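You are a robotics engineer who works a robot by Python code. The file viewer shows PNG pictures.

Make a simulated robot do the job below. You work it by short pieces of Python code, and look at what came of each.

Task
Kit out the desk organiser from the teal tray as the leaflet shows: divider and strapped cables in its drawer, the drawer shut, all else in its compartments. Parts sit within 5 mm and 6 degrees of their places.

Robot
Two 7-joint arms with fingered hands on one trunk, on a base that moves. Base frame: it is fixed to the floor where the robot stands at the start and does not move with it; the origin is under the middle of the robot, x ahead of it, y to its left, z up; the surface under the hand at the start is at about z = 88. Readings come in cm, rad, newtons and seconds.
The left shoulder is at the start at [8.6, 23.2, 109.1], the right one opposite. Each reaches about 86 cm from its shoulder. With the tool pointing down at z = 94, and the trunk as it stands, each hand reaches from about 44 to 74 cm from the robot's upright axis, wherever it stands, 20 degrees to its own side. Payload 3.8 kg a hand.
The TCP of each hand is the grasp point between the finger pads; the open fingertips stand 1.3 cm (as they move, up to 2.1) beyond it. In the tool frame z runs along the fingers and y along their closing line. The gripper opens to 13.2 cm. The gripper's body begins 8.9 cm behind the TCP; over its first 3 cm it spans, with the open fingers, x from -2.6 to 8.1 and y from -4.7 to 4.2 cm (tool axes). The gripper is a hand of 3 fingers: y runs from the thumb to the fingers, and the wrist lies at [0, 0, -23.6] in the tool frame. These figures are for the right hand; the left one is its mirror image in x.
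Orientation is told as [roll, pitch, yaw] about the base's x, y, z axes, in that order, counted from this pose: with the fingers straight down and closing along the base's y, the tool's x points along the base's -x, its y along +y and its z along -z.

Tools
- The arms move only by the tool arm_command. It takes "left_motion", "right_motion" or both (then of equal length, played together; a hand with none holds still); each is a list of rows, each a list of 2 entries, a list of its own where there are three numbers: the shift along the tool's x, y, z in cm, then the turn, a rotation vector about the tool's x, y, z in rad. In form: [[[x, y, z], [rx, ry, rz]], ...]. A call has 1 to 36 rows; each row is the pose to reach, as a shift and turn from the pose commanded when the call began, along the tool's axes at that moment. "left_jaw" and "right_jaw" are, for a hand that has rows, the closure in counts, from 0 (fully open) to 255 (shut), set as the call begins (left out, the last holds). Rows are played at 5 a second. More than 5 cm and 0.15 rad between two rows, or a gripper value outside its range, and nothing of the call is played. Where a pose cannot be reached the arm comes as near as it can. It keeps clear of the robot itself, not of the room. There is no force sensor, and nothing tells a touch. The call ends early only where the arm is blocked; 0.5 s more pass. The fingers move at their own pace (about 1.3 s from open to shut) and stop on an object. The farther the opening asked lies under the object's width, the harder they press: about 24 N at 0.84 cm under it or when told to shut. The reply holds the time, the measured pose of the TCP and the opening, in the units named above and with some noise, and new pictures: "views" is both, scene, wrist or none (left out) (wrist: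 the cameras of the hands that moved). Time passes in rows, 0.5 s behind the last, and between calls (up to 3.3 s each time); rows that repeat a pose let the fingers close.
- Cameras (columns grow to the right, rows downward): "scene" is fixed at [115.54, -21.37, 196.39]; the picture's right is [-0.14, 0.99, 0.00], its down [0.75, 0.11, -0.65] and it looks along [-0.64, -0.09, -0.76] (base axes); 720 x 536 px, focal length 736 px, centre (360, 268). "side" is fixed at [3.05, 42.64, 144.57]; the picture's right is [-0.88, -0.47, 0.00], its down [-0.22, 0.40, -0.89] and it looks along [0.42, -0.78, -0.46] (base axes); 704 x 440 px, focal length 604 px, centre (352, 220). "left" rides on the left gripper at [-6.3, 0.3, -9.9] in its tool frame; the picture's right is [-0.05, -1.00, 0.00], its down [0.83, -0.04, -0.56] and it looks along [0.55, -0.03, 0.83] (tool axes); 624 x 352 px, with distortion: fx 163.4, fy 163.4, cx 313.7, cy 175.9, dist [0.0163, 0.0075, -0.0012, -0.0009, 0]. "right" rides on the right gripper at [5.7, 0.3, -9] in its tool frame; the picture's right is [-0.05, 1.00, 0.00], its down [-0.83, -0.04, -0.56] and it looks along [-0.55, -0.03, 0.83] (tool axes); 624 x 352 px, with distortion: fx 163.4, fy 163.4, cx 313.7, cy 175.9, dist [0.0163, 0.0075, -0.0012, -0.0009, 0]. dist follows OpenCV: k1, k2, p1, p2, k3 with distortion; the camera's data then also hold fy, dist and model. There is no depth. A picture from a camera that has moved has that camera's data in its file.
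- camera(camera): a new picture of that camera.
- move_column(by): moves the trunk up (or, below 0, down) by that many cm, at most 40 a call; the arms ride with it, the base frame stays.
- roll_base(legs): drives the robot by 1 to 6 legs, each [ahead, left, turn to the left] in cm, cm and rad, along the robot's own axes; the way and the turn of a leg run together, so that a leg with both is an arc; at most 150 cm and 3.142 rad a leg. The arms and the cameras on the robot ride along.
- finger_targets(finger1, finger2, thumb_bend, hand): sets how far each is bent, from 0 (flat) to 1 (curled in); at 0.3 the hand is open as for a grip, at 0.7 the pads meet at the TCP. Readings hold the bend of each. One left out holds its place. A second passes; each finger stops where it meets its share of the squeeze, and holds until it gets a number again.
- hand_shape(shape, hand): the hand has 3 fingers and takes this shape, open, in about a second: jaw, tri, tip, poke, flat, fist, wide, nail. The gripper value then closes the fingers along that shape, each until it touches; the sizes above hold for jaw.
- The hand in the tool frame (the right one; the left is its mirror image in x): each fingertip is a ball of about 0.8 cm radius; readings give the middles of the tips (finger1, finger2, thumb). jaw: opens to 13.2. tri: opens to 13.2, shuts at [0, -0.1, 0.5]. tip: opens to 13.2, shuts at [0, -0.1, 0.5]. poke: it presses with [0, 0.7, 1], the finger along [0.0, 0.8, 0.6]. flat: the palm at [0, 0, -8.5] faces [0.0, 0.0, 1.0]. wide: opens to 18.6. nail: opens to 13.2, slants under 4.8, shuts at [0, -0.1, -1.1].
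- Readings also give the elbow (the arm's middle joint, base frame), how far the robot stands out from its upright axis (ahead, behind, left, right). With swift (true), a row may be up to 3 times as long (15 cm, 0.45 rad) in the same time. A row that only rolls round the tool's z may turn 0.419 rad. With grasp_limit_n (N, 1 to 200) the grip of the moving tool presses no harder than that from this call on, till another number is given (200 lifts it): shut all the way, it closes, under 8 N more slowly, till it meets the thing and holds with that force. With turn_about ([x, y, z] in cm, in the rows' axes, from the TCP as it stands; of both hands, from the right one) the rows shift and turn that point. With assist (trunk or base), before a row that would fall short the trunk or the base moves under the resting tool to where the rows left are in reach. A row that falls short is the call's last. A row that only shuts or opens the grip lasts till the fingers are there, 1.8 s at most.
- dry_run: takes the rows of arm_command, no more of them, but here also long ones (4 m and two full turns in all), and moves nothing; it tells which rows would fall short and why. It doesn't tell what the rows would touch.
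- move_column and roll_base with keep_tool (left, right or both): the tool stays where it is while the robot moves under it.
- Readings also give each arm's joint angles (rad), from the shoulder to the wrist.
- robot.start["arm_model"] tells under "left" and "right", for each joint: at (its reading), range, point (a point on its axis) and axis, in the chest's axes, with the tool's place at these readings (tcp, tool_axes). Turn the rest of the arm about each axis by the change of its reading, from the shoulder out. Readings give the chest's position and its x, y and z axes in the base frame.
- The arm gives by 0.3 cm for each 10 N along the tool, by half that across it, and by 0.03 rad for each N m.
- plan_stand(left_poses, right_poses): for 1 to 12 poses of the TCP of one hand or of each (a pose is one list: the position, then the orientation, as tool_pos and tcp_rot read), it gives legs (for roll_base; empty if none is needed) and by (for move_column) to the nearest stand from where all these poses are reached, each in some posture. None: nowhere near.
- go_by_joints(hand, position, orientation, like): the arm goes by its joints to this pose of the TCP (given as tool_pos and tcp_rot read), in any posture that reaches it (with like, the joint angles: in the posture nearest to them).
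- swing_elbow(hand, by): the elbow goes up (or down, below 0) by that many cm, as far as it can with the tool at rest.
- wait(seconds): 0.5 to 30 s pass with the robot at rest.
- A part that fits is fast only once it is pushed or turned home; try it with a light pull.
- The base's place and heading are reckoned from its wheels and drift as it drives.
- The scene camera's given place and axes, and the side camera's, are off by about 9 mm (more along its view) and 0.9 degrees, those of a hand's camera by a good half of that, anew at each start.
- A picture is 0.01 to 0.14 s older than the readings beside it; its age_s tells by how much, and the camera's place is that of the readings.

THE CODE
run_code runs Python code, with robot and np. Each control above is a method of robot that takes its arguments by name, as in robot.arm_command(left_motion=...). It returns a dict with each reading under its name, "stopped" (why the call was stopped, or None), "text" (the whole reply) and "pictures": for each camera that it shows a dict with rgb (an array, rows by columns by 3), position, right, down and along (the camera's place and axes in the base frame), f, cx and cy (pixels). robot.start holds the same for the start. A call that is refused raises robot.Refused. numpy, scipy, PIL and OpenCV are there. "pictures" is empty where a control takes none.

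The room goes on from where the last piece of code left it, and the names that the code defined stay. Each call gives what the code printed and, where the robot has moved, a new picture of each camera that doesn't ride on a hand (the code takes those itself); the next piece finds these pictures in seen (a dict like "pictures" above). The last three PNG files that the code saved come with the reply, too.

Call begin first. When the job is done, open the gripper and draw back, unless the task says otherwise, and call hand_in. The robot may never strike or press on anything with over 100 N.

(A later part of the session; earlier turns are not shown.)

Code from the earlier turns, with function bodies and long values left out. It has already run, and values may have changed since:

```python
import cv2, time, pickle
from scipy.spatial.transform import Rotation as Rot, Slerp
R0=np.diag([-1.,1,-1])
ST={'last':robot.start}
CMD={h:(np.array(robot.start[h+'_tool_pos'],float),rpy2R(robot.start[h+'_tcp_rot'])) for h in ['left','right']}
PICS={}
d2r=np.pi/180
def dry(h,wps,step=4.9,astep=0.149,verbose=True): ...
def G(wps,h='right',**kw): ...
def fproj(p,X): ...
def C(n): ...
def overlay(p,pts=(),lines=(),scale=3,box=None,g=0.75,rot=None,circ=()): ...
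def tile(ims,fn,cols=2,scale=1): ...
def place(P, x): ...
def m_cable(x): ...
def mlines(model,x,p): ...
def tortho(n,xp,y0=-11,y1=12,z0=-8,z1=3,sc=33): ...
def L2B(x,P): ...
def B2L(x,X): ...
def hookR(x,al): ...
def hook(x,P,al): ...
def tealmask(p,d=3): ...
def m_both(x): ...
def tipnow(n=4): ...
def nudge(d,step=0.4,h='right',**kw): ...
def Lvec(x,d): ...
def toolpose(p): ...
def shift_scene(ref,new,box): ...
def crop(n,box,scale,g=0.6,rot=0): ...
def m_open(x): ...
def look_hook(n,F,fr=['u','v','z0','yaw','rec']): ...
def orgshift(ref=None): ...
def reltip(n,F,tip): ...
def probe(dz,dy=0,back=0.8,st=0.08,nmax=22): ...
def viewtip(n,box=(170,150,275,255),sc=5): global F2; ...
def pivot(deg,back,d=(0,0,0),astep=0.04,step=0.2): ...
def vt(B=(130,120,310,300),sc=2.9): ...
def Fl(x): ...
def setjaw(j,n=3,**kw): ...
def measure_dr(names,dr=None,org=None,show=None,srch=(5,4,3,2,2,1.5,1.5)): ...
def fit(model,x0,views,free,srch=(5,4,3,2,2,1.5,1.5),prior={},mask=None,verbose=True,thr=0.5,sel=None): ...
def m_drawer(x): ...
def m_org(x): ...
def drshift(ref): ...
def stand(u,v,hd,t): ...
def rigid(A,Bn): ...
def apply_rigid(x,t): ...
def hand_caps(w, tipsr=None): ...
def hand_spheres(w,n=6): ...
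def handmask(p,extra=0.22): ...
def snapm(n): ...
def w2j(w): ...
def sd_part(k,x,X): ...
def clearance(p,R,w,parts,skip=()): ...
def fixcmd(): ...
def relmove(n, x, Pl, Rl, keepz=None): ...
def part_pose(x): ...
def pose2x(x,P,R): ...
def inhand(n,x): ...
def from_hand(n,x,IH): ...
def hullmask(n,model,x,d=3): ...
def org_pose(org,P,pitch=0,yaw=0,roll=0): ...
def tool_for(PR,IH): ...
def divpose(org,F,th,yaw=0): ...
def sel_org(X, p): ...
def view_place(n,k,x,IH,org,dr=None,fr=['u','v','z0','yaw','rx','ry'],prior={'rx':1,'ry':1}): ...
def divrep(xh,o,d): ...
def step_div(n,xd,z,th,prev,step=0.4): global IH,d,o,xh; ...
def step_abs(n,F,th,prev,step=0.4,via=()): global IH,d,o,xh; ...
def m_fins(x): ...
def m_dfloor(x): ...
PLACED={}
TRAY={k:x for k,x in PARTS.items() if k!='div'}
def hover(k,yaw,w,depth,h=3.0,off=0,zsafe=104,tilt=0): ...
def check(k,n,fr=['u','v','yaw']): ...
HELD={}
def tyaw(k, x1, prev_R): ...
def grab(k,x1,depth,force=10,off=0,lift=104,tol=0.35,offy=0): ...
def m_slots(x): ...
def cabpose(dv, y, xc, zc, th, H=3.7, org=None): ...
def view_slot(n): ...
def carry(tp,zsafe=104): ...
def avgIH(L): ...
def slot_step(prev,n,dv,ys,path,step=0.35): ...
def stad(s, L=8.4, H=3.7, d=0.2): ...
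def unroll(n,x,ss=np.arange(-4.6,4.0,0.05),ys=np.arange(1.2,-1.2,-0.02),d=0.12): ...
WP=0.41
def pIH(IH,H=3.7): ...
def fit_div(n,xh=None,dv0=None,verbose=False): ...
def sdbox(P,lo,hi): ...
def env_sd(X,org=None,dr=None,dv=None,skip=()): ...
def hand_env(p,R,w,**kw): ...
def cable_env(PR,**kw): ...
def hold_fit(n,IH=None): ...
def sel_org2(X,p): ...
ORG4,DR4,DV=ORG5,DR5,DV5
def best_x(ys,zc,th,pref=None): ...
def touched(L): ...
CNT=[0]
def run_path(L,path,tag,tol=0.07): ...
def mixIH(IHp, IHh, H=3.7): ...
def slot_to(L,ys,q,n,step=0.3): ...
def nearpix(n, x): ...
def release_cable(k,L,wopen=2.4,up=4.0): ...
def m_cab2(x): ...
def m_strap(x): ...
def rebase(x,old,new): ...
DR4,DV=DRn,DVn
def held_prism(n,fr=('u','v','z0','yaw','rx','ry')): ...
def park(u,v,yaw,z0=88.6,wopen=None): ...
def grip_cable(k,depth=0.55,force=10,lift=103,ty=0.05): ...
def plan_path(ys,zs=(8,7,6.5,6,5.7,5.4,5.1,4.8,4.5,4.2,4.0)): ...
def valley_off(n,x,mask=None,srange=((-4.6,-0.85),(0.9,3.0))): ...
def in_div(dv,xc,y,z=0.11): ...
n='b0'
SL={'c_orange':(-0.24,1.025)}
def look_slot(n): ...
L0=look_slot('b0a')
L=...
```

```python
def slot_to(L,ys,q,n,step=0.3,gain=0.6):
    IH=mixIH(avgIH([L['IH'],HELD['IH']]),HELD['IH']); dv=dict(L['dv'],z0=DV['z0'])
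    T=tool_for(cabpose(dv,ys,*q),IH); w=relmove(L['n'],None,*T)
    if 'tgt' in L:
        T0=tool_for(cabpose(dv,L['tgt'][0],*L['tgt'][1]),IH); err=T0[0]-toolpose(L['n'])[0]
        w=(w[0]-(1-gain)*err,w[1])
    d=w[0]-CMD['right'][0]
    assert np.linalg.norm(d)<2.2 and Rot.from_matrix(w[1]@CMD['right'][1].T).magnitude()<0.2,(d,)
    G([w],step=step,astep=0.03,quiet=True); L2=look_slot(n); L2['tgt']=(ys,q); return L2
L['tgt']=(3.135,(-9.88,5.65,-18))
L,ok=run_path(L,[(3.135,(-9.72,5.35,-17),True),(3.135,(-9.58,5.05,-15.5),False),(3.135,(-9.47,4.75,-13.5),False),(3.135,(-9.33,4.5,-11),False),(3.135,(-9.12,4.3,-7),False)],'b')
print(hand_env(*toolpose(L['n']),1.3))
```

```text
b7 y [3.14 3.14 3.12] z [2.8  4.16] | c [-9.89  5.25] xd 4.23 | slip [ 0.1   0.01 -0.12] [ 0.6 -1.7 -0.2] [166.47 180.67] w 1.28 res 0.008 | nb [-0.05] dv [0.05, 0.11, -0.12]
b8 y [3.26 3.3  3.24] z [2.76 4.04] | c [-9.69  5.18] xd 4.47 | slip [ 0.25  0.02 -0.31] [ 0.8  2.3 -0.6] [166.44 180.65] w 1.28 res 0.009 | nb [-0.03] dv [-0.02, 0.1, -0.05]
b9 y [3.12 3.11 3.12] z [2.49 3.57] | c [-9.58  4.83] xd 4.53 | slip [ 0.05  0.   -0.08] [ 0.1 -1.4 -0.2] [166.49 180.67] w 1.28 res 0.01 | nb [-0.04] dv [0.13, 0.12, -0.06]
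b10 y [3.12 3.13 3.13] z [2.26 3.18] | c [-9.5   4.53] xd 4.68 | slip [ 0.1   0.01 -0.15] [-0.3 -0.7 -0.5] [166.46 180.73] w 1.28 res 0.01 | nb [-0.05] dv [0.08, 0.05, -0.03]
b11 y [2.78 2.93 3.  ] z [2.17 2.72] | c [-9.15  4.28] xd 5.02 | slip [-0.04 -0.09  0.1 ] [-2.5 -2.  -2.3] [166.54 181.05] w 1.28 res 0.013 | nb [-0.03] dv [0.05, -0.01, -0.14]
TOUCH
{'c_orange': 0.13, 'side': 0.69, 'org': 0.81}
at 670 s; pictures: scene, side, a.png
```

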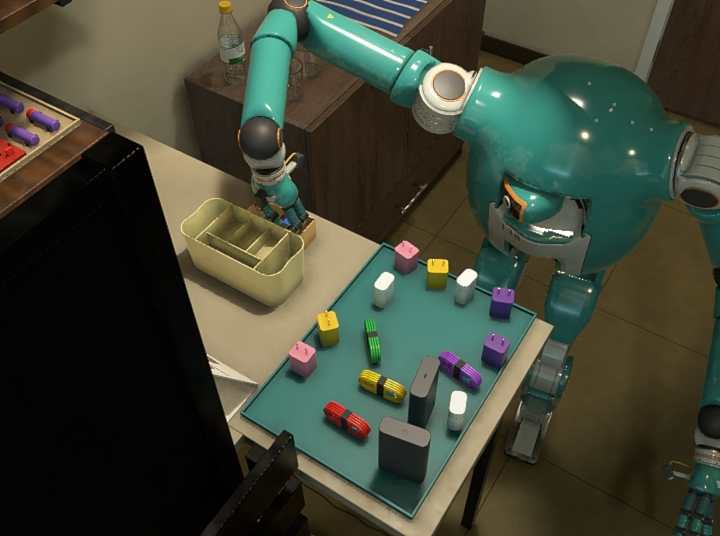

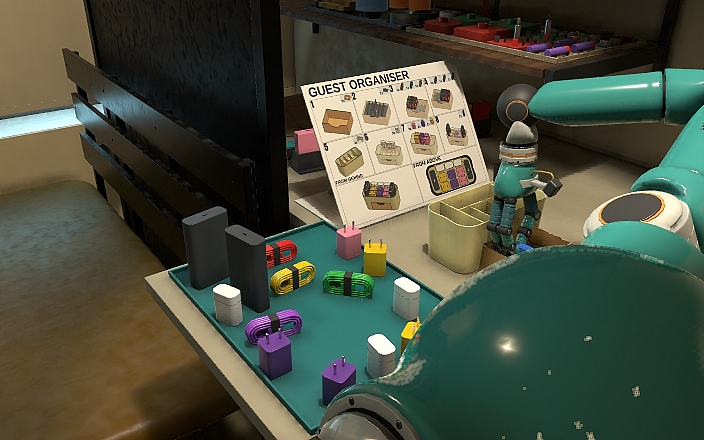

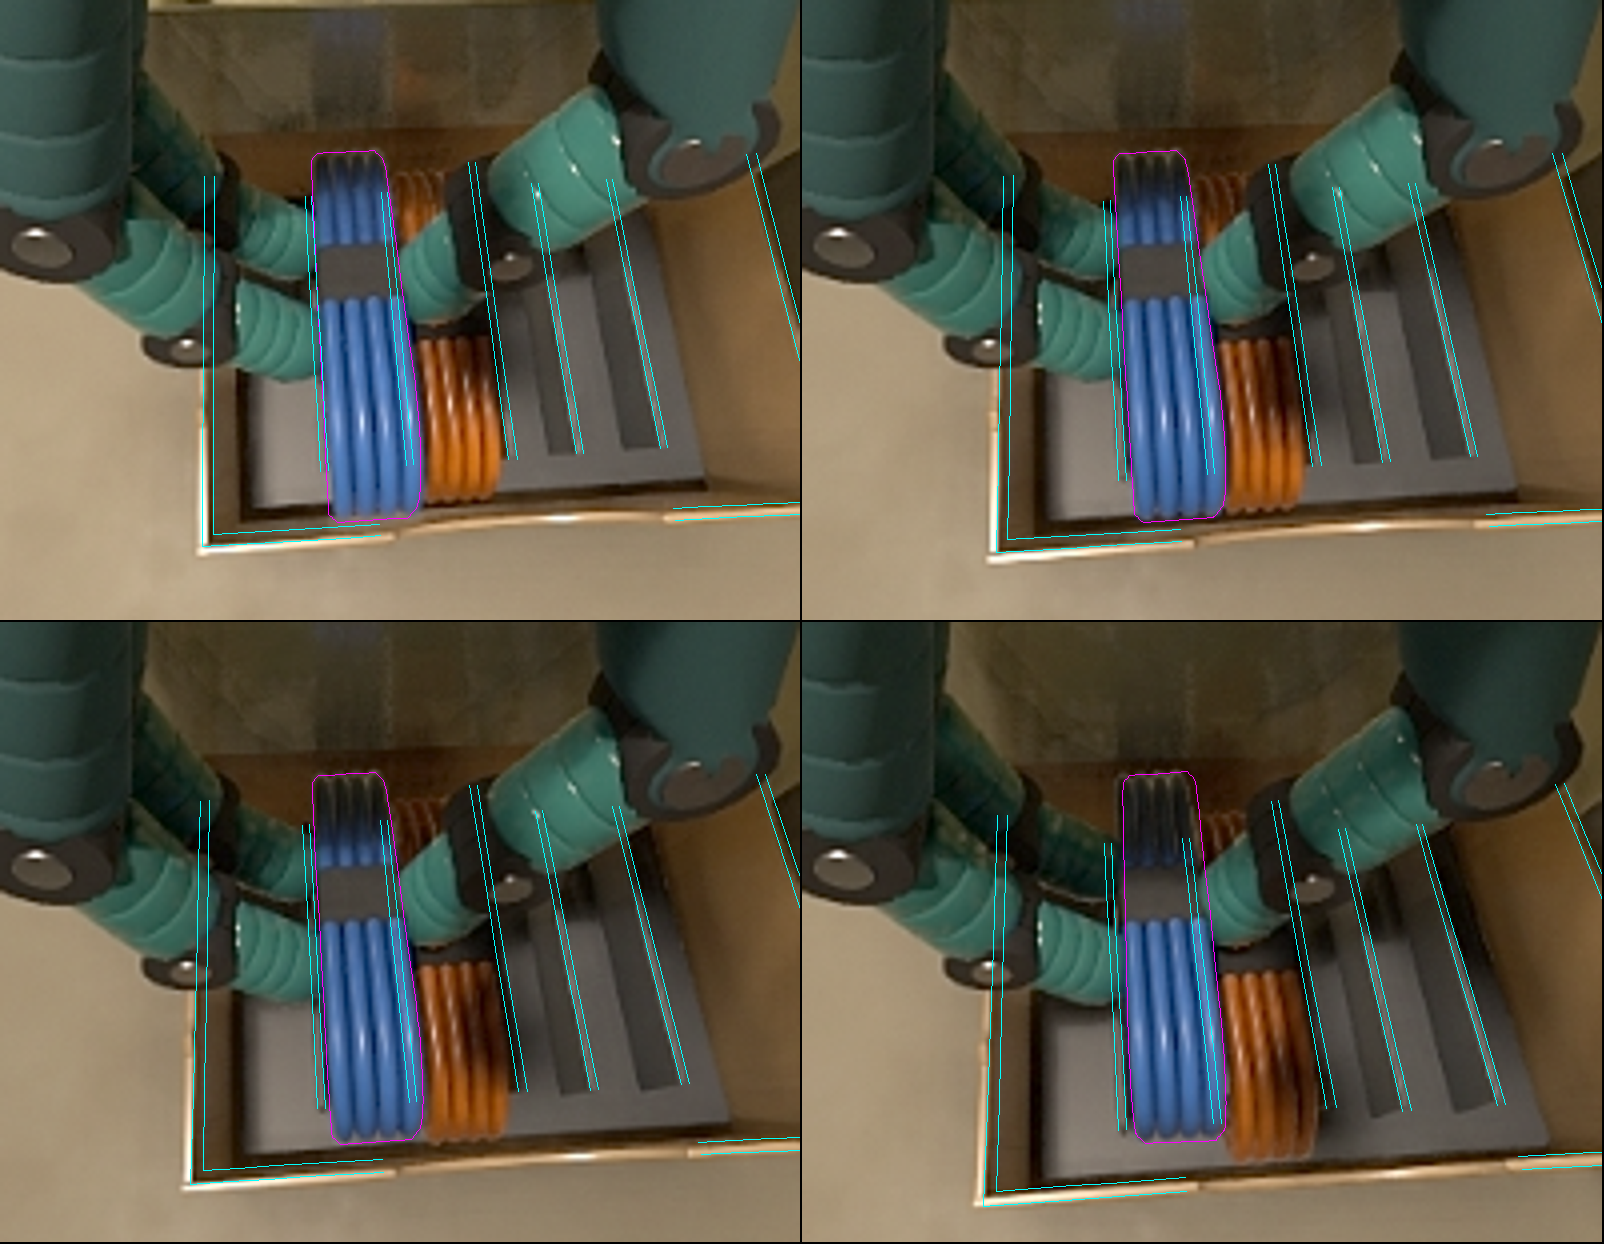

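```python
def measure_slots(n,keys=None,verbose=True):
    dv,dr=fit_div(n); out={}; lines=[]
    dr=fit(m_drawer,dr,[n],['u','v','yaw'],srch=(4,3,2,1.5,1.2,1),verbose=False)
    for k in keys or SL:
        xc,y=SL[k]; x=in_div(dv,xc,y); r=valley_off(n,x,handmask(PICS[n],0.1),srange=((-4.6,-0.85),))
        if r: y=y+r[0]
        x=in_div(dv,xc,y)
        try: x=fit(m_strap,x,[n],['u'],srch=(4,3,2,1.5),verbose=False)
        except Exception as e: pass
        out[k]=(B2L(dv,L2B(x,[0,0,0]))[0],y); lines+=mlines(m_cab2,x,C(n))
        if verbose: print(n,k,'in div',np.round(out[k],2),'x in drawer',B2L(dr,L2B(x,[0,0,1.85]))[0].round(2),'q',np.round(r[2:],2) if r else None)
    im=overlay(C(n),lines=lines+[(l,(0,255,255)) for l in mlines(m_slots,dv,C(n))+mlines(m_drawer,dr,C(n))],scale=4,box=(225,120,425,280),g=0.65)
    return out,dv,dr,im
def release_cable(k,ys,wopen=2.3,up=4.0):
    r=setjaw(w2j(wopen),5); n=k+'_r0'; snapm(n)
    nudge([0,0,1.0],0.4); nudge(Lvec(DV,[-0.3,0,up-1.0]),1.0); n1=k+'_r1'; snapm(n1)
    SL[k]=(-0.1,ys); PLACED[k]=in_div(DV,*SL[k]); TRAY.pop(k,None); HELD['k']=None; ims=[]; res=[]
    for m in (n,n1):
        o,dv,dr,im=measure_slots(m); ims+=[im,crop(m,(225,120,425,280),4,g=0.6)]; res.append(o[k])
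    SL[k]=tuple(np.mean(res,0)); PLACED[k]=in_div(DV,*SL[k]); print('dv',[round(float(dv[a]-DV[a]),2) for a in('v','yaw','z0')],'dr',[round(float(dr[a]-DR4[a]),2) for a in('u','v','yaw','z0')])
    tile(ims,'a.png')
release_cable('c_blue',3.135)
```

```text
c_blue_r0 c_orange in div [-0.21  1.  ] x in drawer 4.65 q [ 0.98 38.  ]
c_blue_r0 c_blue in div [-0.15  3.08] x in drawer 4.68 q [ 0.95 38.  ]
c_blue_r1 c_orange in div [-0.22  1.01] x in drawer 4.68 q [ 0.98 38.  ]
c_blue_r1 c_blue in div [-0.16  3.06] x in drawer 4.7 q [ 0.87 38.  ]
dv [0.08, -0.1, -0.05] dr [0.1, -0.01, -0.85, -0.12]
at 675 s; pictures: scene, side, a.png
```

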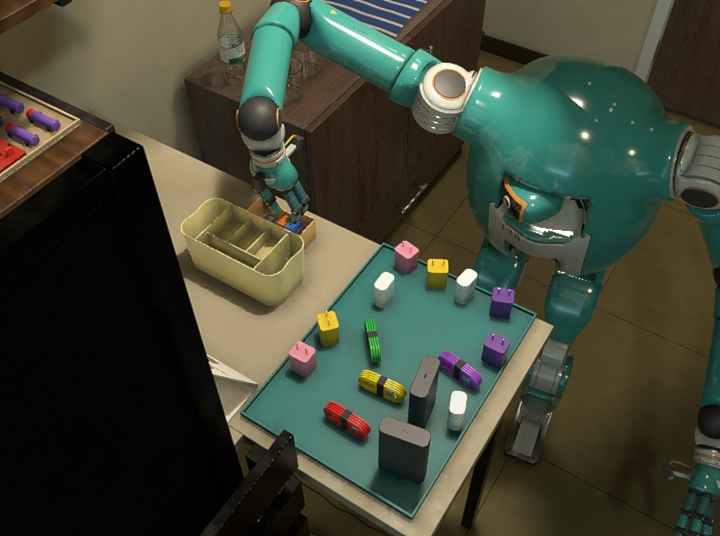

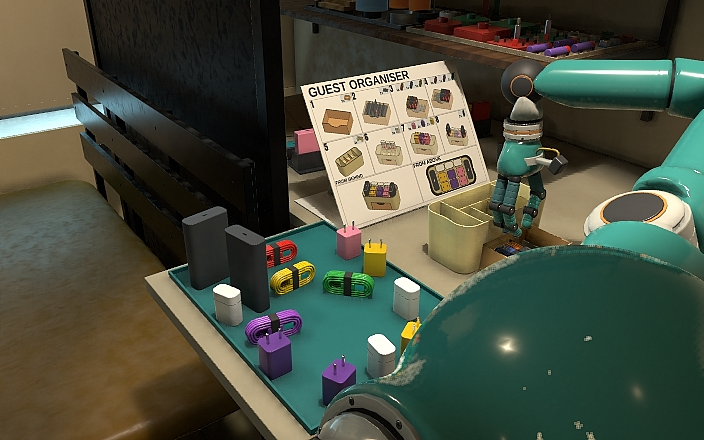

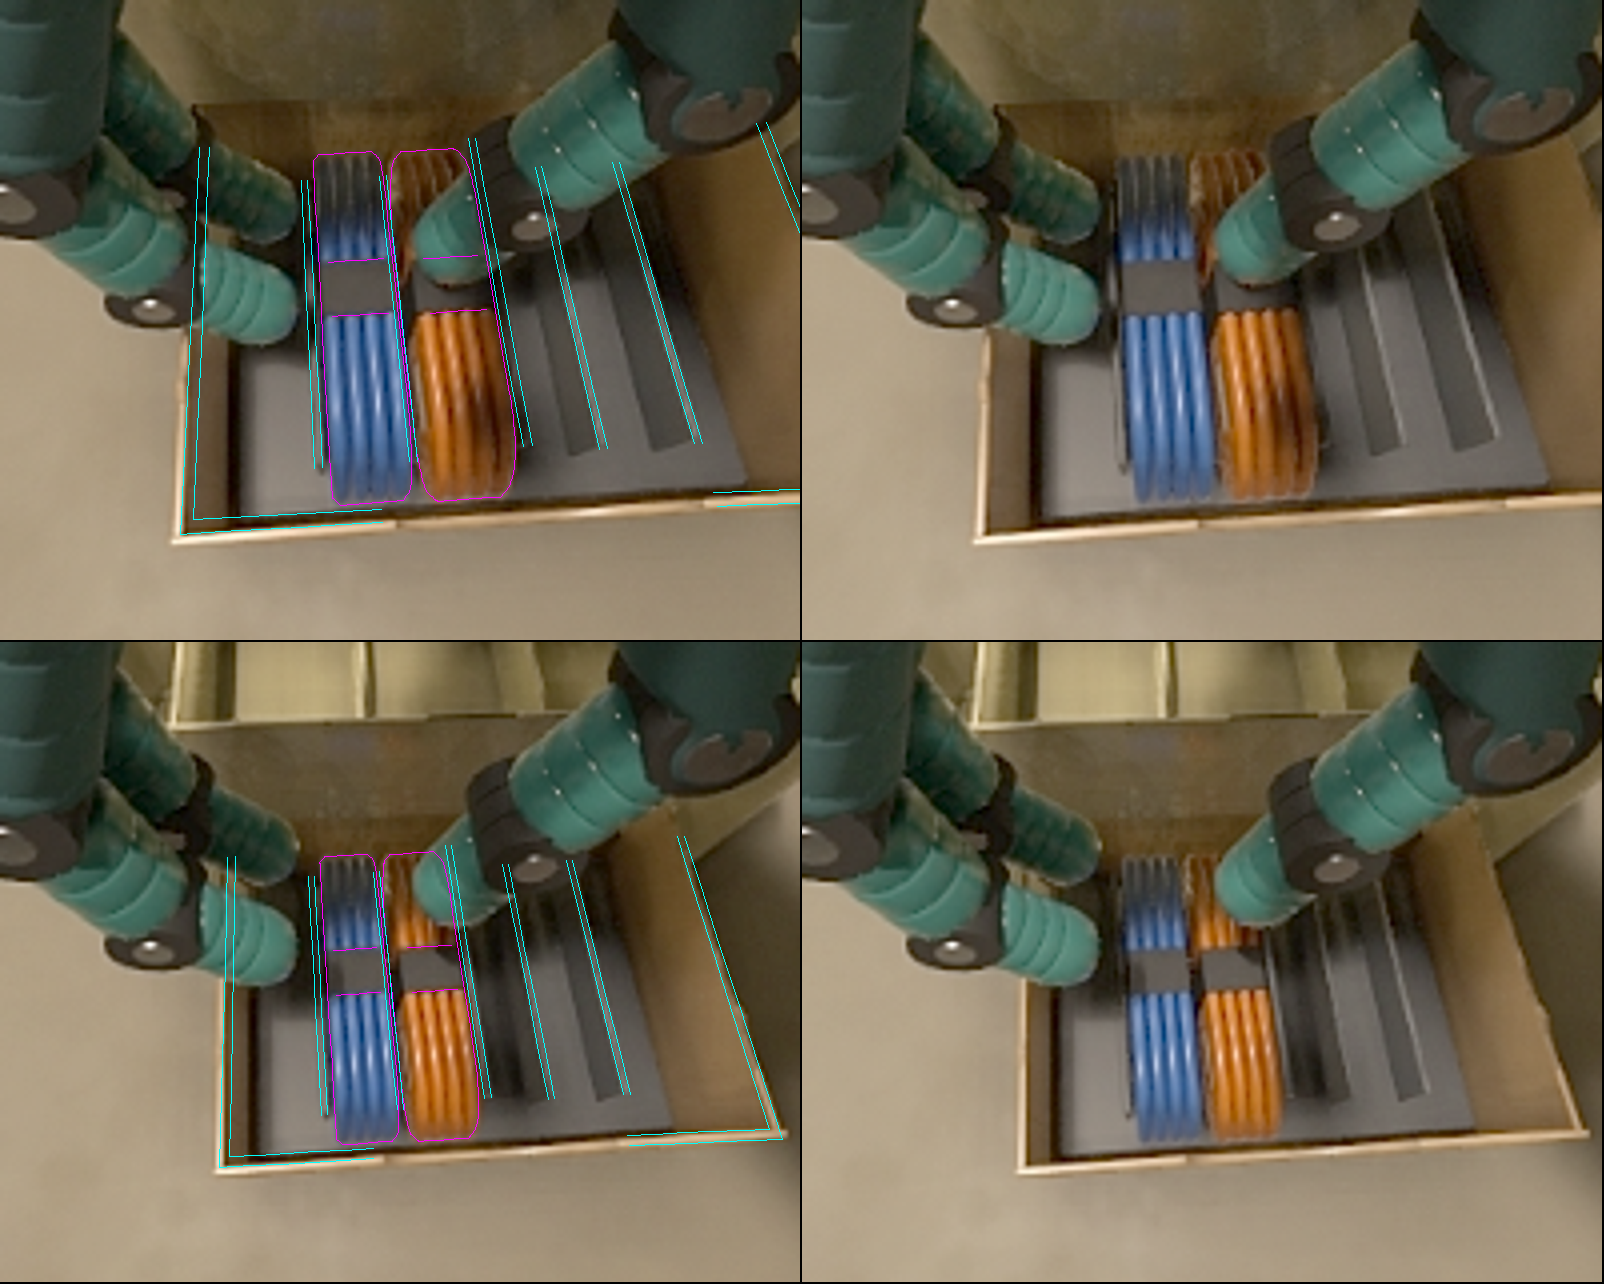

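```python
DV=dict(DV,v=DV['v']+0.08)
for k in SL: PLACED[k]=in_div(DV,*SL[k])
x1,im=hover('c_yellow',TRAY['c_yellow']['yaw'],3.0,0.55,zsafe=105)
assert np.hypot(x1['u']-TRAY['c_yellow']['u'],x1['v']-TRAY['c_yellow']['v'])<0.5
TRAY['c_yellow']=x1
tile([im]+grip_cable('c_yellow',lift=105),'a.png',cols=3)
```

```text
clearance {'c_green': 1.6, 'bank1': 3.26, 'c_red': 3.46}
{'u': 58.76, 'v': -4.98, 'yaw': 93.03} n 184 med 0.15 sd [0.01 0.03 0.26]
c_yellow moved by [np.float64(-0.05), np.float64(-0.03), np.float64(-0.05)] tcp in part [ 0.05 -0.33  6.48] 0.26 -0.2  -0.21] rot_err [-0.001, 0.0, -0.002] w 2.86 q [1.892, 0.874, -1.237, 1.435, 1.658, -1.646, -2.145] elb [26.58, -43.59, 116.11] stopped None
   top in hand [0.09 0.07 1.28] yaw -0.2 e [0.09 0.02 1.36] res 0.012 rx 2.0
   top in hand [0.01 0.02 0.15] yaw -0.3 e [ 0.01 -0.03  0.23] res 0.011 rx 2.0
   top in hand [ 0.01  0.04 -0.15] yaw 0.1 e [ 0.01 -0.01 -0.05] res 0.009 rx 1.2
width 1.04
Traceback (most recent call last):
  File "code109", line 6, in <module>
    tile([im]+grip_cable('c_yellow',lift=105),'a.png',cols=3)
              ~~~~~~~~~~^^^^^^^^^^^^^^^^^^^^^
  File "code103", line 18, in grip_cable
    if not 1.15<r['right_gripper_width']<1.9: raise Stop('bad width')
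                                              ^^^^^^^^^^^^^^^^^^^^^^^
Stop: bad width
at 688 s; pictures: scene, side
```

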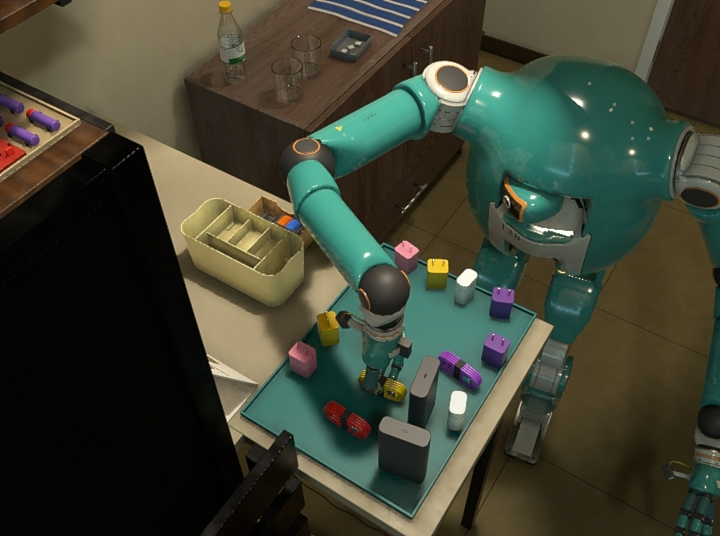

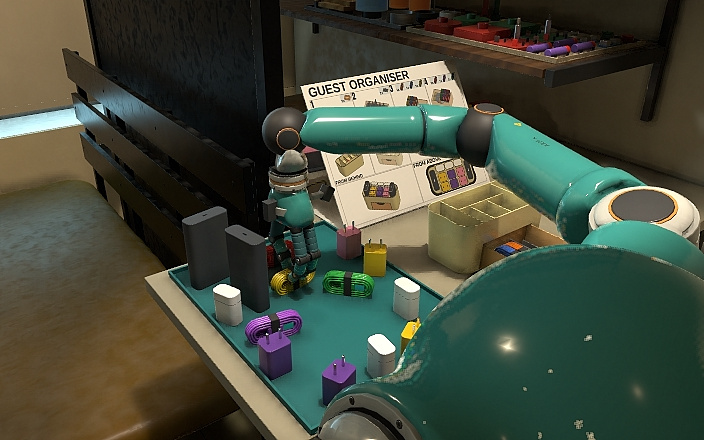

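```python
x1,IH1=hold_fit('y_c'); print(pIH(HELD['IH'])); print(pIH(IH1),x1['_res']); r=ST['last']; print(r['right_gripper_width'],r['right_fingertips'],r['right_bend'])
for n in ['c_blue_l','c_orange_l']: print(PICS[n]['st']['right_fingertips'])
tile([crop('c_yellow_g2',(240,130,400,280),5),crop('y_c',(240,130,400,280),5),crop('c_blue_l',(240,130,400,280),5),overlay(C('y_c'),lines=mlines(m_cable,x1,C('y_c')),scale=5,box=(240,130,400,280))],'a.png')
```

```text
bottom [0.05 0.12 3.55] top [ 0.01  0.04 -0.15] rot [1.2 0.7 0.1]
bottom [0.05 0.19 3.56] top [ 0.    0.14 -0.14] rot [0.7 0.7 2.6] 0.01183139191918589
1.04 [[1.26, 1.36, 0.63], [-1.23, 1.45, 0.55], [0.02, -1.46, 0.45]] [0.66, 0.66, 0.67]
[[1.17, 1.34, 0.49], [-1.25, 1.42, 0.46], [-0.07, -1.65, 0.33]]
[[1.23, 1.38, 0.57], [-1.27, 1.54, 0.46], [0.0, -1.54, 0.48]]
at 689 s; pictures: scene, side, a.png
```

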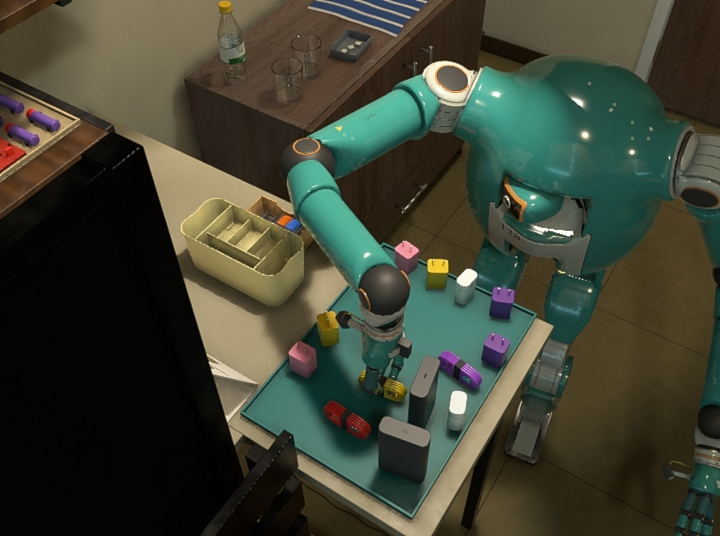

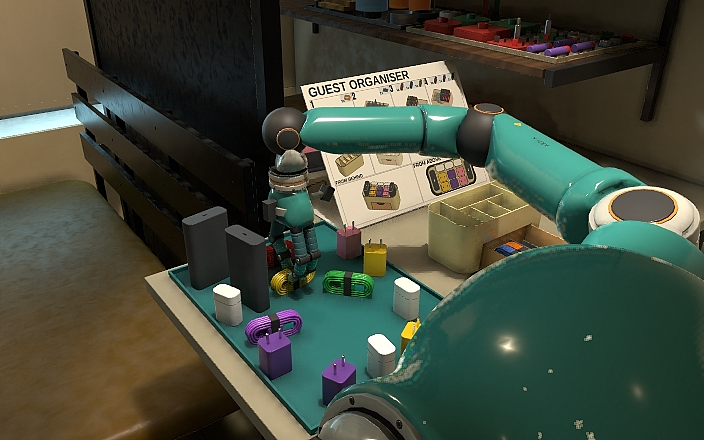

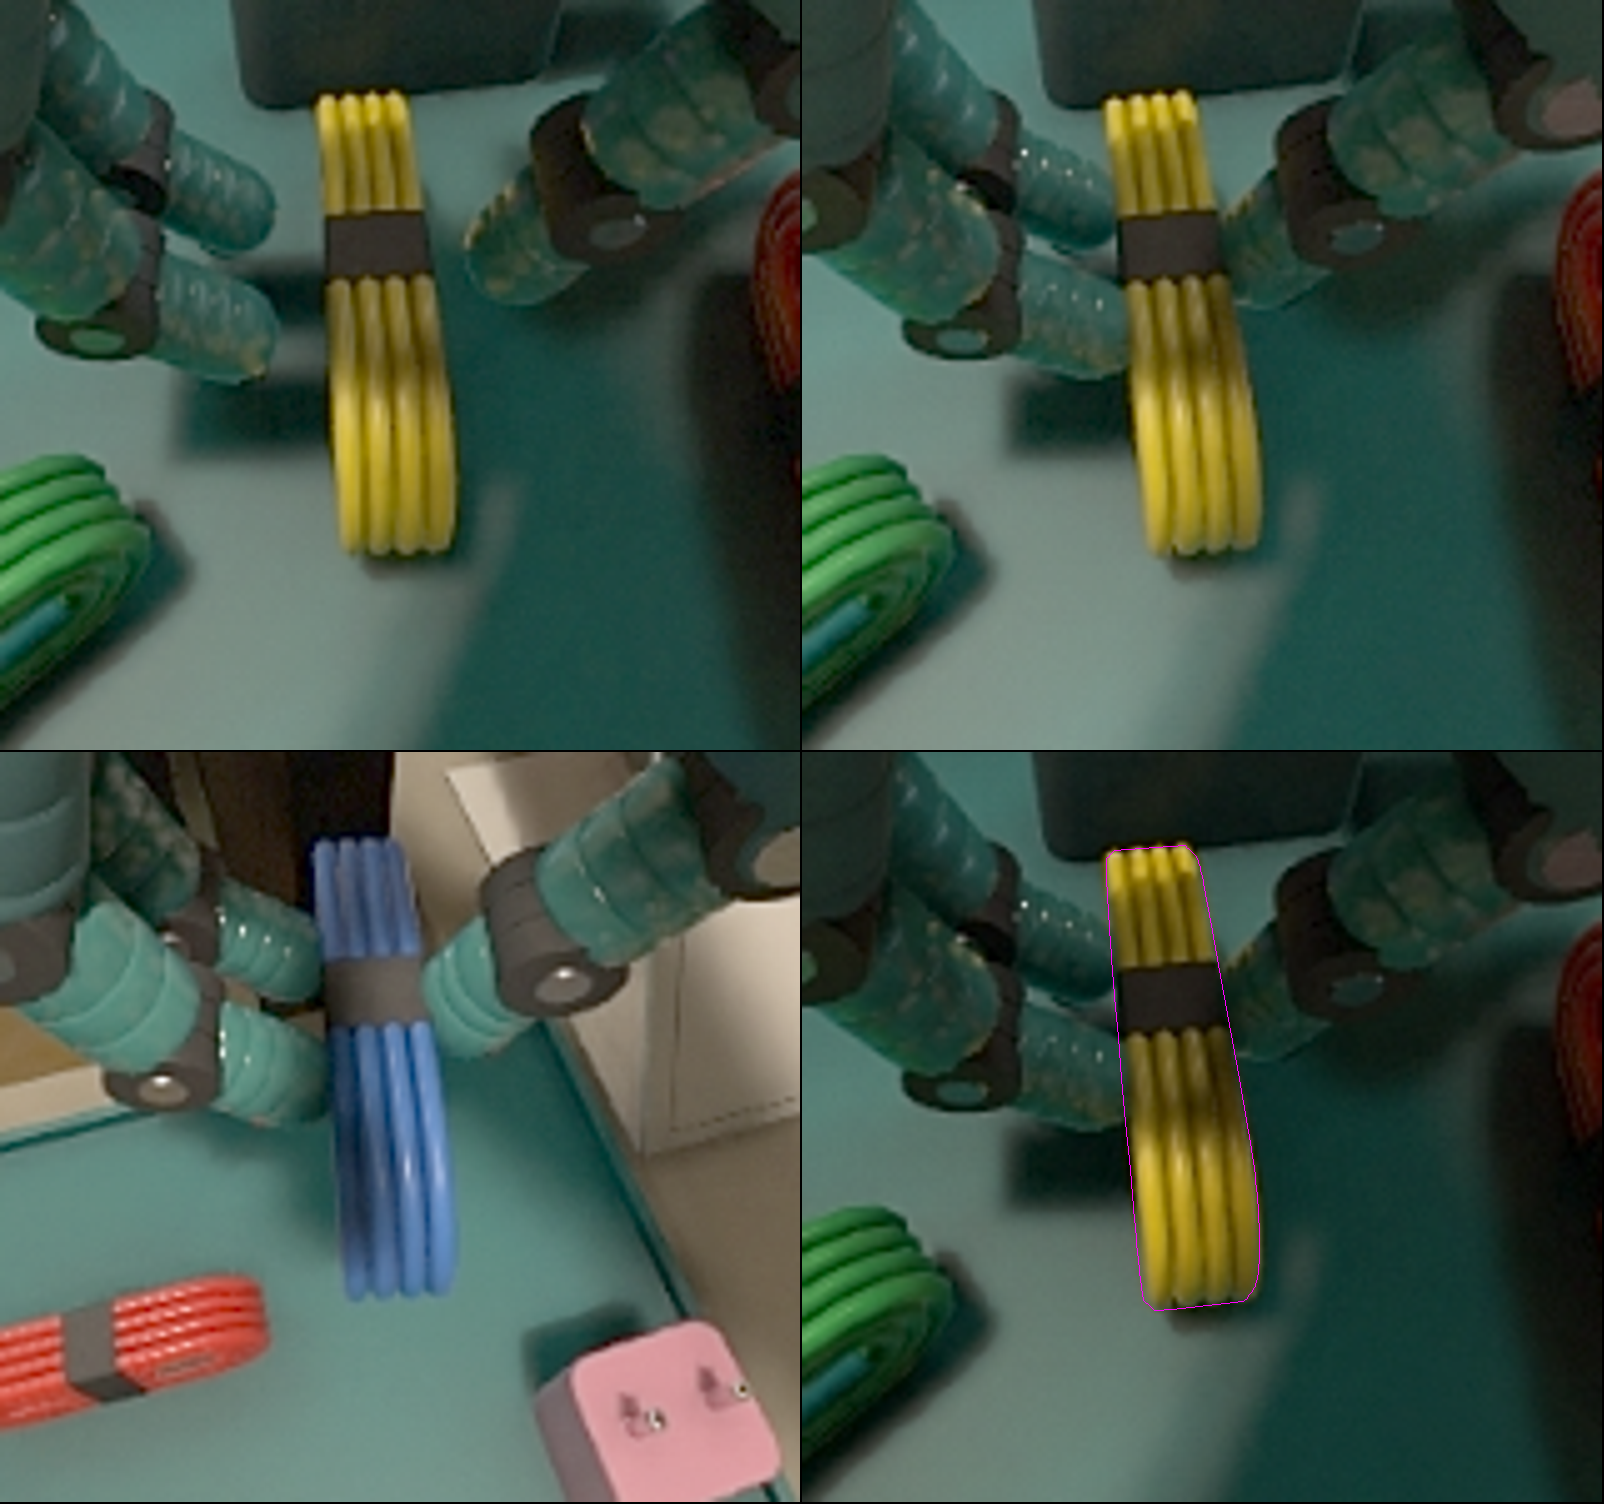

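```python
k='c_yellow'; HELD['IH']=IH1
nudge([0,0,1.2],0.4); x1,IH1=hold_fit(k+'_l0'); print('   lifted',pIH(IH1))
nudge([0,0,105-CMD['right'][0][2]],1.5); x2,IH2=hold_fit(k+'_l',IH1); print('   high  ',pIH(IH2),'w',ST['last']['right_gripper_width'])
HELD['IH']=avgIH([HELD['IH'],IH1,IH2])
pp=plan_path(5.225,zs=(8,6.5,6,5.7,5.4,5.1,4.8,4.5))
carry(tool_for(cabpose(DV,5.3,-10.2,8.4,-16),HELD['IH']),104)
L0=look_slot('y0'); tile([L0['im'],crop('y0',(225,110,425,265),4,g=0.6)],'a.png')
```

```text
lifted bottom [0.04 0.16 3.58] top [-0.03  0.15 -0.12] rot [0.2 0.9 2.6]
   high   bottom [-0.01  0.12  3.64] top [-0.02  0.14 -0.06] rot [-0.3  0.1  2.6] w 1.04
[-10.0, 8.0, -16.0] {'org': 0.52, 'back': 2.04, 'front': 2.16} {'org': 1.79, 'side': 2.94, 'c_blue': 3.95}
[-10.0, 6.5, -16.0] {'org': 0.52, 'back': 1.45, 'front': 0.88} {'org': 1.38, 'side': 1.44, 'c_blue': 2.45}
[-10.0, 6.0, -16.0] {'org': 0.53, 'back': 1.38, 'front': 0.5} {'side': 0.94, 'org': 1.21, 'c_blue': 1.95}
[-9.9, 5.7, -20.0] {'org': 0.57, 'back': 1.33, 'front': 0.52} {'side': 0.53, 'org': 0.54, 'c_blue': 1.62}
[-9.7, 5.4, -18.0] {'org': 0.43, 'back': 1.1, 'front': 0.44} {'side': 0.28, 'org': 0.44, 'c_blue': 1.33}
[-9.6, 5.1, -16.0] {'org': 0.41, 'back': 0.98, 'front': 0.36} {'side': 0.03, 'org': 0.46, 'c_blue': 1.04}
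[-9.4, 4.8, -14.0] {'org': 0.35, 'back': 0.76, 'front': 0.42} {'side': -0.22, 'org': 0.41, 'c_blue': 0.74}
[-9.3, 4.5, -12.0] {'org': 0.4, 'back': 0.64, 'front': 0.47} {'side': -0.47, 'c_blue': 0.45, 'org': 0.47}
y0 y [5.07 5.05 5.13] z [5.78 7.07] | c [-10.18   8.2 ] xd 3.99 | slip [-0.07  0.01  0.14] [-1.2  0.4  0.3] [165.43 179.21] w 1.04 res 0.004 | nb [-0.03] dv [0.05, 0.08, -0.06]
at 699 s; pictures: scene, side, a.png
```

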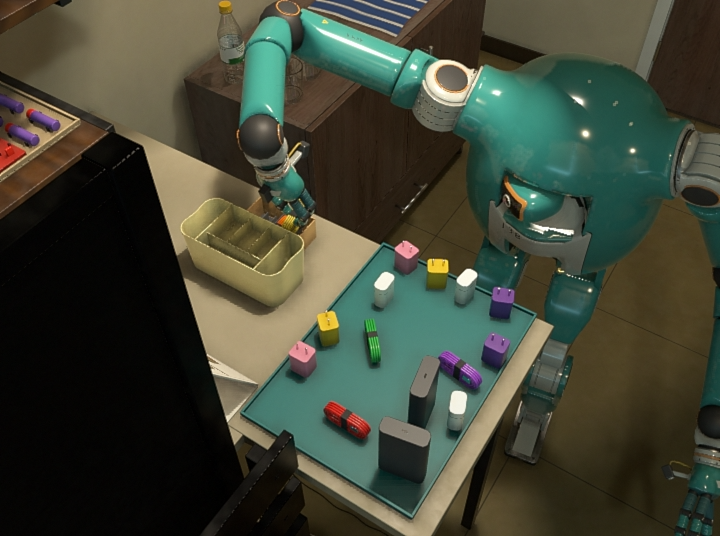

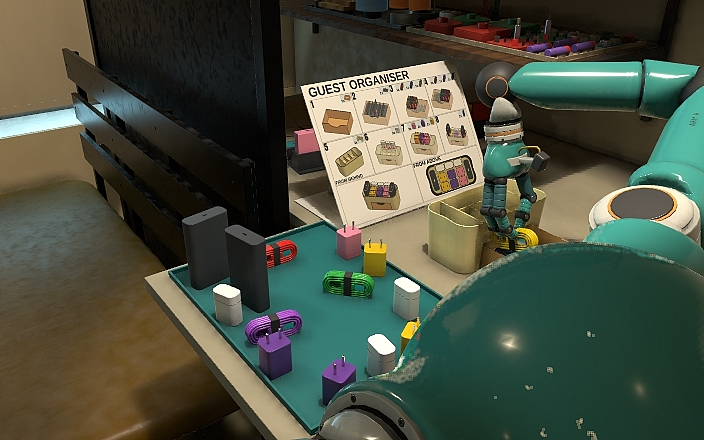

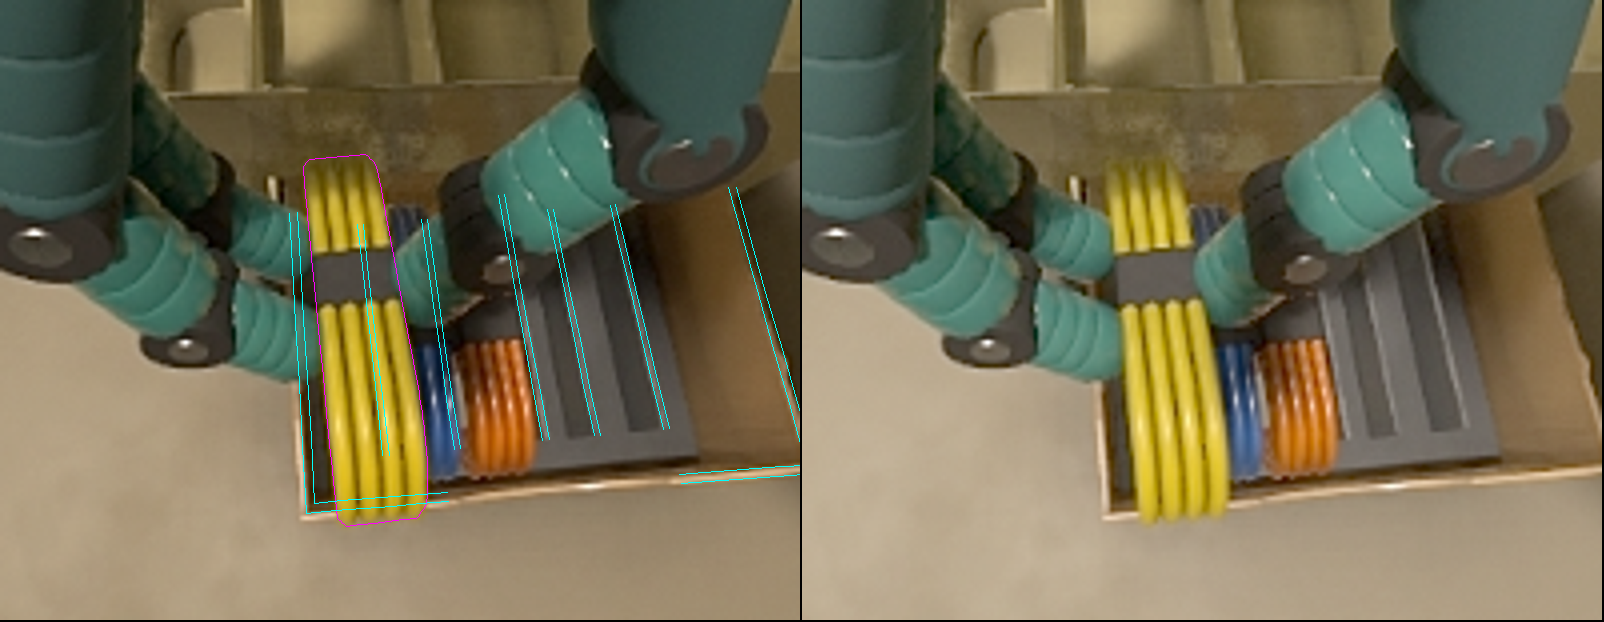

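```python
def cable_env(PR,**kw):
    t=np.linspace(-np.pi/2,np.pi/2,40); o=np.vstack([np.c_[s*(2.35+1.85*np.cos(t)),1.85+1.85*np.sin(t)] for s in(1,-1)])
    P=np.vstack([np.c_[o[:,0],np.full(len(o),y),o[:,1]] for y in(-.82,0,.82)]); X=P@PR[1].T+PR[0]
    e=env_sd(X,**kw); Po=B2L(ORG4,X); e['org']=e['org']+np.clip(10.05-Po[:,2],0,4.5)/4.5*0.13
    return {k:round(float(v.min()),2) for k,v in e.items() if k in('org','front','back')}
HELD['IH']=avgIH([HELD['IH'],L0['IH']])
for q in [(-9.75,8.2,15),(-9.7,7,15),(-9.62,6.3,15),(-9.6,5.8,15),(-9.58,5.4,15),(-9.58,5.2,15),(-9.58,5.0,15),(-9.56,5.1,12),(-9.56,4.9,12)]:
    PR=cabpose(DV,5.3,*q); tp=tool_for(PR,HELD['IH']); print(q,cable_env(PR),hand_env(*tp,1.1),hand_env(*tp,2.1),dry('right',[tp]))
G([tool_for(cabpose(DV,5.33,-10.2,8.6,0),HELD['IH']),tool_for(cabpose(DV,5.33,-9.9,8.3,15),HELD['IH'])],step=0.5,astep=0.05)
CNT[0]=0; L=look_slot('y0a'); tile([L['im'],crop('y0a',(225,110,425,265),4,g=0.6)],'a.png')
```

```text
(-9.75, 8.2, 15) {'org': 0.3, 'back': 2.84, 'front': 1.37} {'org': 2.82, 'side': 3.31, 'front': 4.11} {'org': 2.81, 'side': 3.34, 'front': 4.15} True
(-9.7, 7, 15) {'org': 0.29, 'back': 1.94, 'front': 0.56} {'side': 2.11, 'org': 2.77, 'c_blue': 2.96} {'side': 2.15, 'org': 2.76, 'c_blue': 2.95} True
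(-9.62, 6.3, 15) {'org': 0.23, 'back': 1.47, 'front': 0.31} {'side': 1.41, 'c_blue': 2.26, 'org': 2.69} {'side': 1.46, 'c_blue': 2.25, 'c_orange': 2.52} True
(-9.6, 5.8, 15) {'org': 0.22, 'back': 1.22, 'front': 0.22} {'side': 0.91, 'c_blue': 1.76, 'c_orange': 2.33} {'side': 0.97, 'c_blue': 1.75, 'c_orange': 2.07} True
(-9.58, 5.4, 15) {'org': 0.21, 'back': 1.06, 'front': 0.22} {'side': 0.51, 'c_blue': 1.36, 'c_orange': 2.02} {'side': 0.58, 'c_blue': 1.35, 'c_orange': 1.72} True
(-9.58, 5.2, 15) {'org': 0.22, 'back': 1.02, 'front': 0.22} {'side': 0.31, 'c_blue': 1.16, 'c_orange': 1.86} {'side': 0.39, 'c_blue': 1.15, 'c_orange': 1.55} True
(-9.58, 5.0, 15) {'org': 0.22, 'back': 0.98, 'front': 0.22} {'side': 0.11, 'c_blue': 0.96, 'c_orange': 1.72} {'side': 0.21, 'c_blue': 0.95, 'c_orange': 1.39} True
(-9.56, 5.1, 12) {'org': 0.18, 'back': 0.93, 'front': 0.21} {'side': 0.28, 'c_blue': 1.08, 'c_orange': 1.81} {'side': 0.37, 'c_blue': 1.07, 'c_orange': 1.49} True
(-9.56, 4.9, 12) {'org': 0.18, 'back': 0.91, 'front': 0.21} {'side': 0.08, 'c_blue': 0.88, 'c_orange': 1.66} {'side': 0.18, 'c_blue': 0.87, 'c_orange': 1.32} True
right t=701.6 pos [ 20.48 -48.1   97.83] err [ 0.12 -0.04 -0.2 ] rot_err [-0.0, 0.001, -0.003] w 1.04 q [1.855, 2.306, -1.429, 2.423, 1.737, -1.23, -0.899] elb [-15.06, -47.87, 123.06] stopped None
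y0a y [5.18 5.2  5.37] z [6.94 5.73] | c [-9.78  8.12] xd 4.4 | slip [ 0.05  0.02 -0.01] [-2.9 -1.3  0.2] [165.15 179.78] w 1.04 res 0.009 | nb [-0.    0.03] dv [-0.16, 0.24, -0.06]
at 702 s; pictures: scene, side, a.png
```

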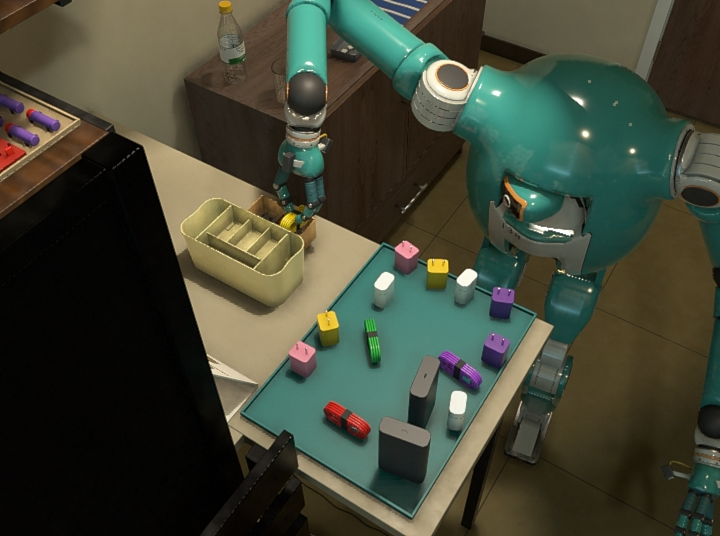

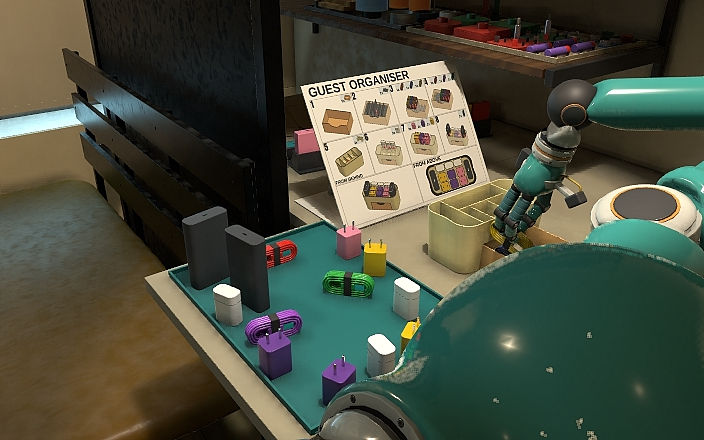

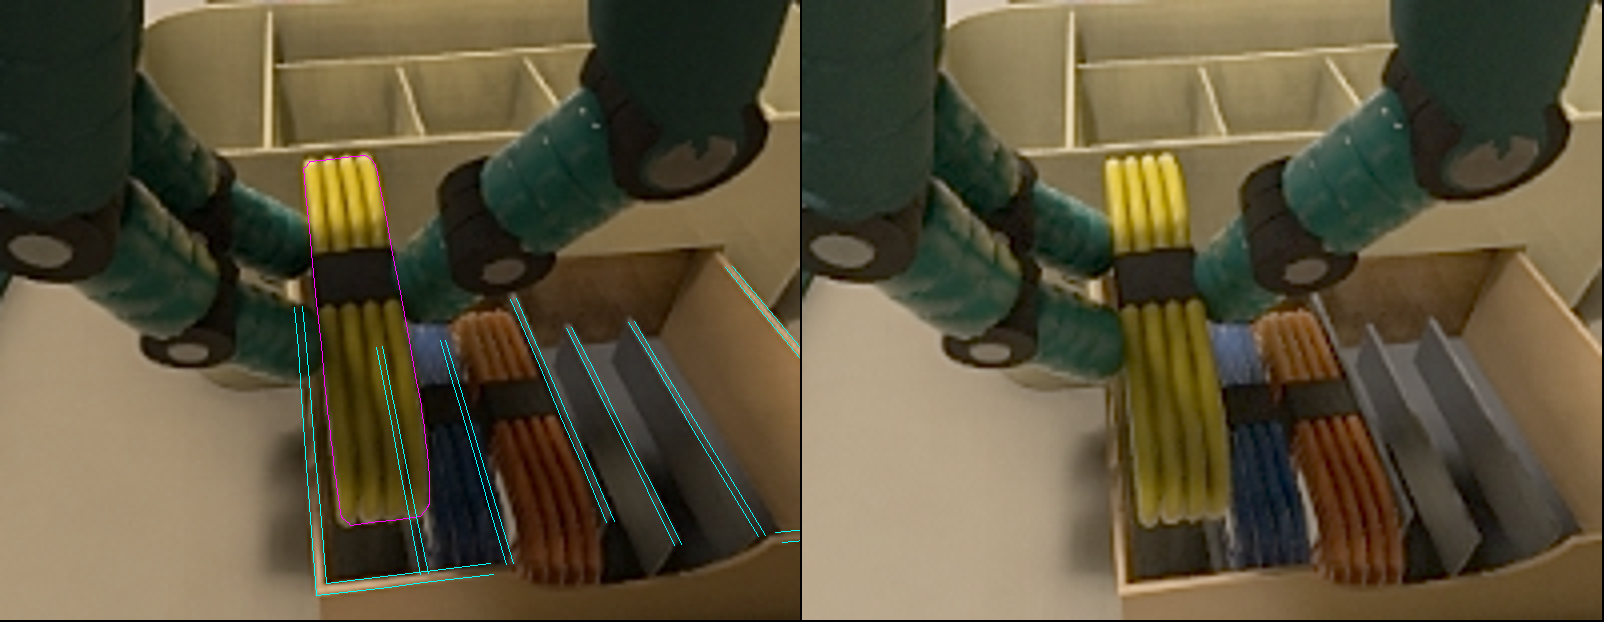

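```python
def touched(L): return abs(L['dt'][1])>0.08 or abs(L['drot'][0])>4.5 or abs(L['drot'][1])>4.5 or abs(L['drot'][2])>1.6
_look=look_slot
def look_slot(n):
    # roll: two thirds from the grip record, as shading biases a single picture
    global hold_fit
    hf=hold_fit
    def hf2(n,IH=None):
        x,I=hf(n,IH); ref=HELD['IH']; rp=Rot.from_matrix(R0@I[1]).as_rotvec(); rh=Rot.from_matrix(R0@ref[1]).as_rotvec(); RAW[0]=(rp[0]-rh[0])/d2r
        R=R0.T@Rot.from_rotvec([0.35*rp[0]+0.65*rh[0],rp[1],rp[2]]).as_matrix(); c=I[0]+I[1]@[0,0,3.2]
        return x,(c-R@[0,0,3.2],R)
    hold_fit=hf2
    try: L=_look(n)
    finally: hold_fit=hf
    L['drot'][0]=RAW[0]; return L
RAW=[0]
L=look_slot('y0b')
L,ok=run_path(L,[(5.33,(-9.62,7.3,15),True),(5.33,(-9.58,6.7,15),False),(5.33,(-9.56,6.2,15),False),(5.33,(-9.55,5.8,15),False)],'y')
```

```text
y0b y [5.29 5.31 5.37] z [6.95 5.74] | c [-9.77  8.13] xd 4.42 | slip [ 0.05  0.   -0.02] [-1.1 -1.1  0.2] [165.18 179.75] w 1.04 res 0.01 | nb [0.   0.03] dv [-0.17, 0.21, -0.06]
y1 y [5.2  5.19 5.2 ] z [6.12 4.89] | c [-9.77  7.29] xd 4.35 | slip [ 0.05 -0.   -0.01] [-0.9 -1.2  0.3] [165.21 179.72] w 1.04 res 0.009 | nb [-0.02 -0.03] dv [0.05, 0.2, -0.04]
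y2 y [5.39 5.37 5.39] z [6.19 5.  ] | c [-10.04   7.38] xd 4.29 | slip [ 0.06  0.   -0.03] [-0.8 -0.9  0.2] [165.19 179.79] w 1.04 res 0.009 | nb [-0.    0.02] dv [-0.03, 0.21, -0.01]
y3 y [5.23 5.22 5.26] z [5.49 4.25] | c [-9.75  6.66] xd 4.39 | slip [ 0.05 -0.   -0.02] [-1.1 -1.1  0.2] [165.17 179.78] w 1.04 res 0.009 | nb [-0.   -0.01] dv [0.05, 0.27, -0.05]
y4 y [5.28 5.31 5.3 ] z [4.91 3.67] | c [-9.74  6.07] xd 4.43 | slip [ 0.2   0.01 -0.24] [-0.9 -0.1  0.1] [165.17 179.76] w 1.04 res 0.007 | nb [-0.   -0.02] dv [-0.06, 0.16, -0.05]
y5 y [5.25 5.23 5.27] z [4.68 3.49] | c [-9.7   5.87] xd 4.48 | slip [ 0.12  0.01 -0.13] [-1.1 -0.5  0.1] [165.21 179.72] w 1.04 res 0.007 | nb [0.   0.02] dv [-0.04, 0.19, -0.02]
at 709 s; pictures: scene, side, a.png
```

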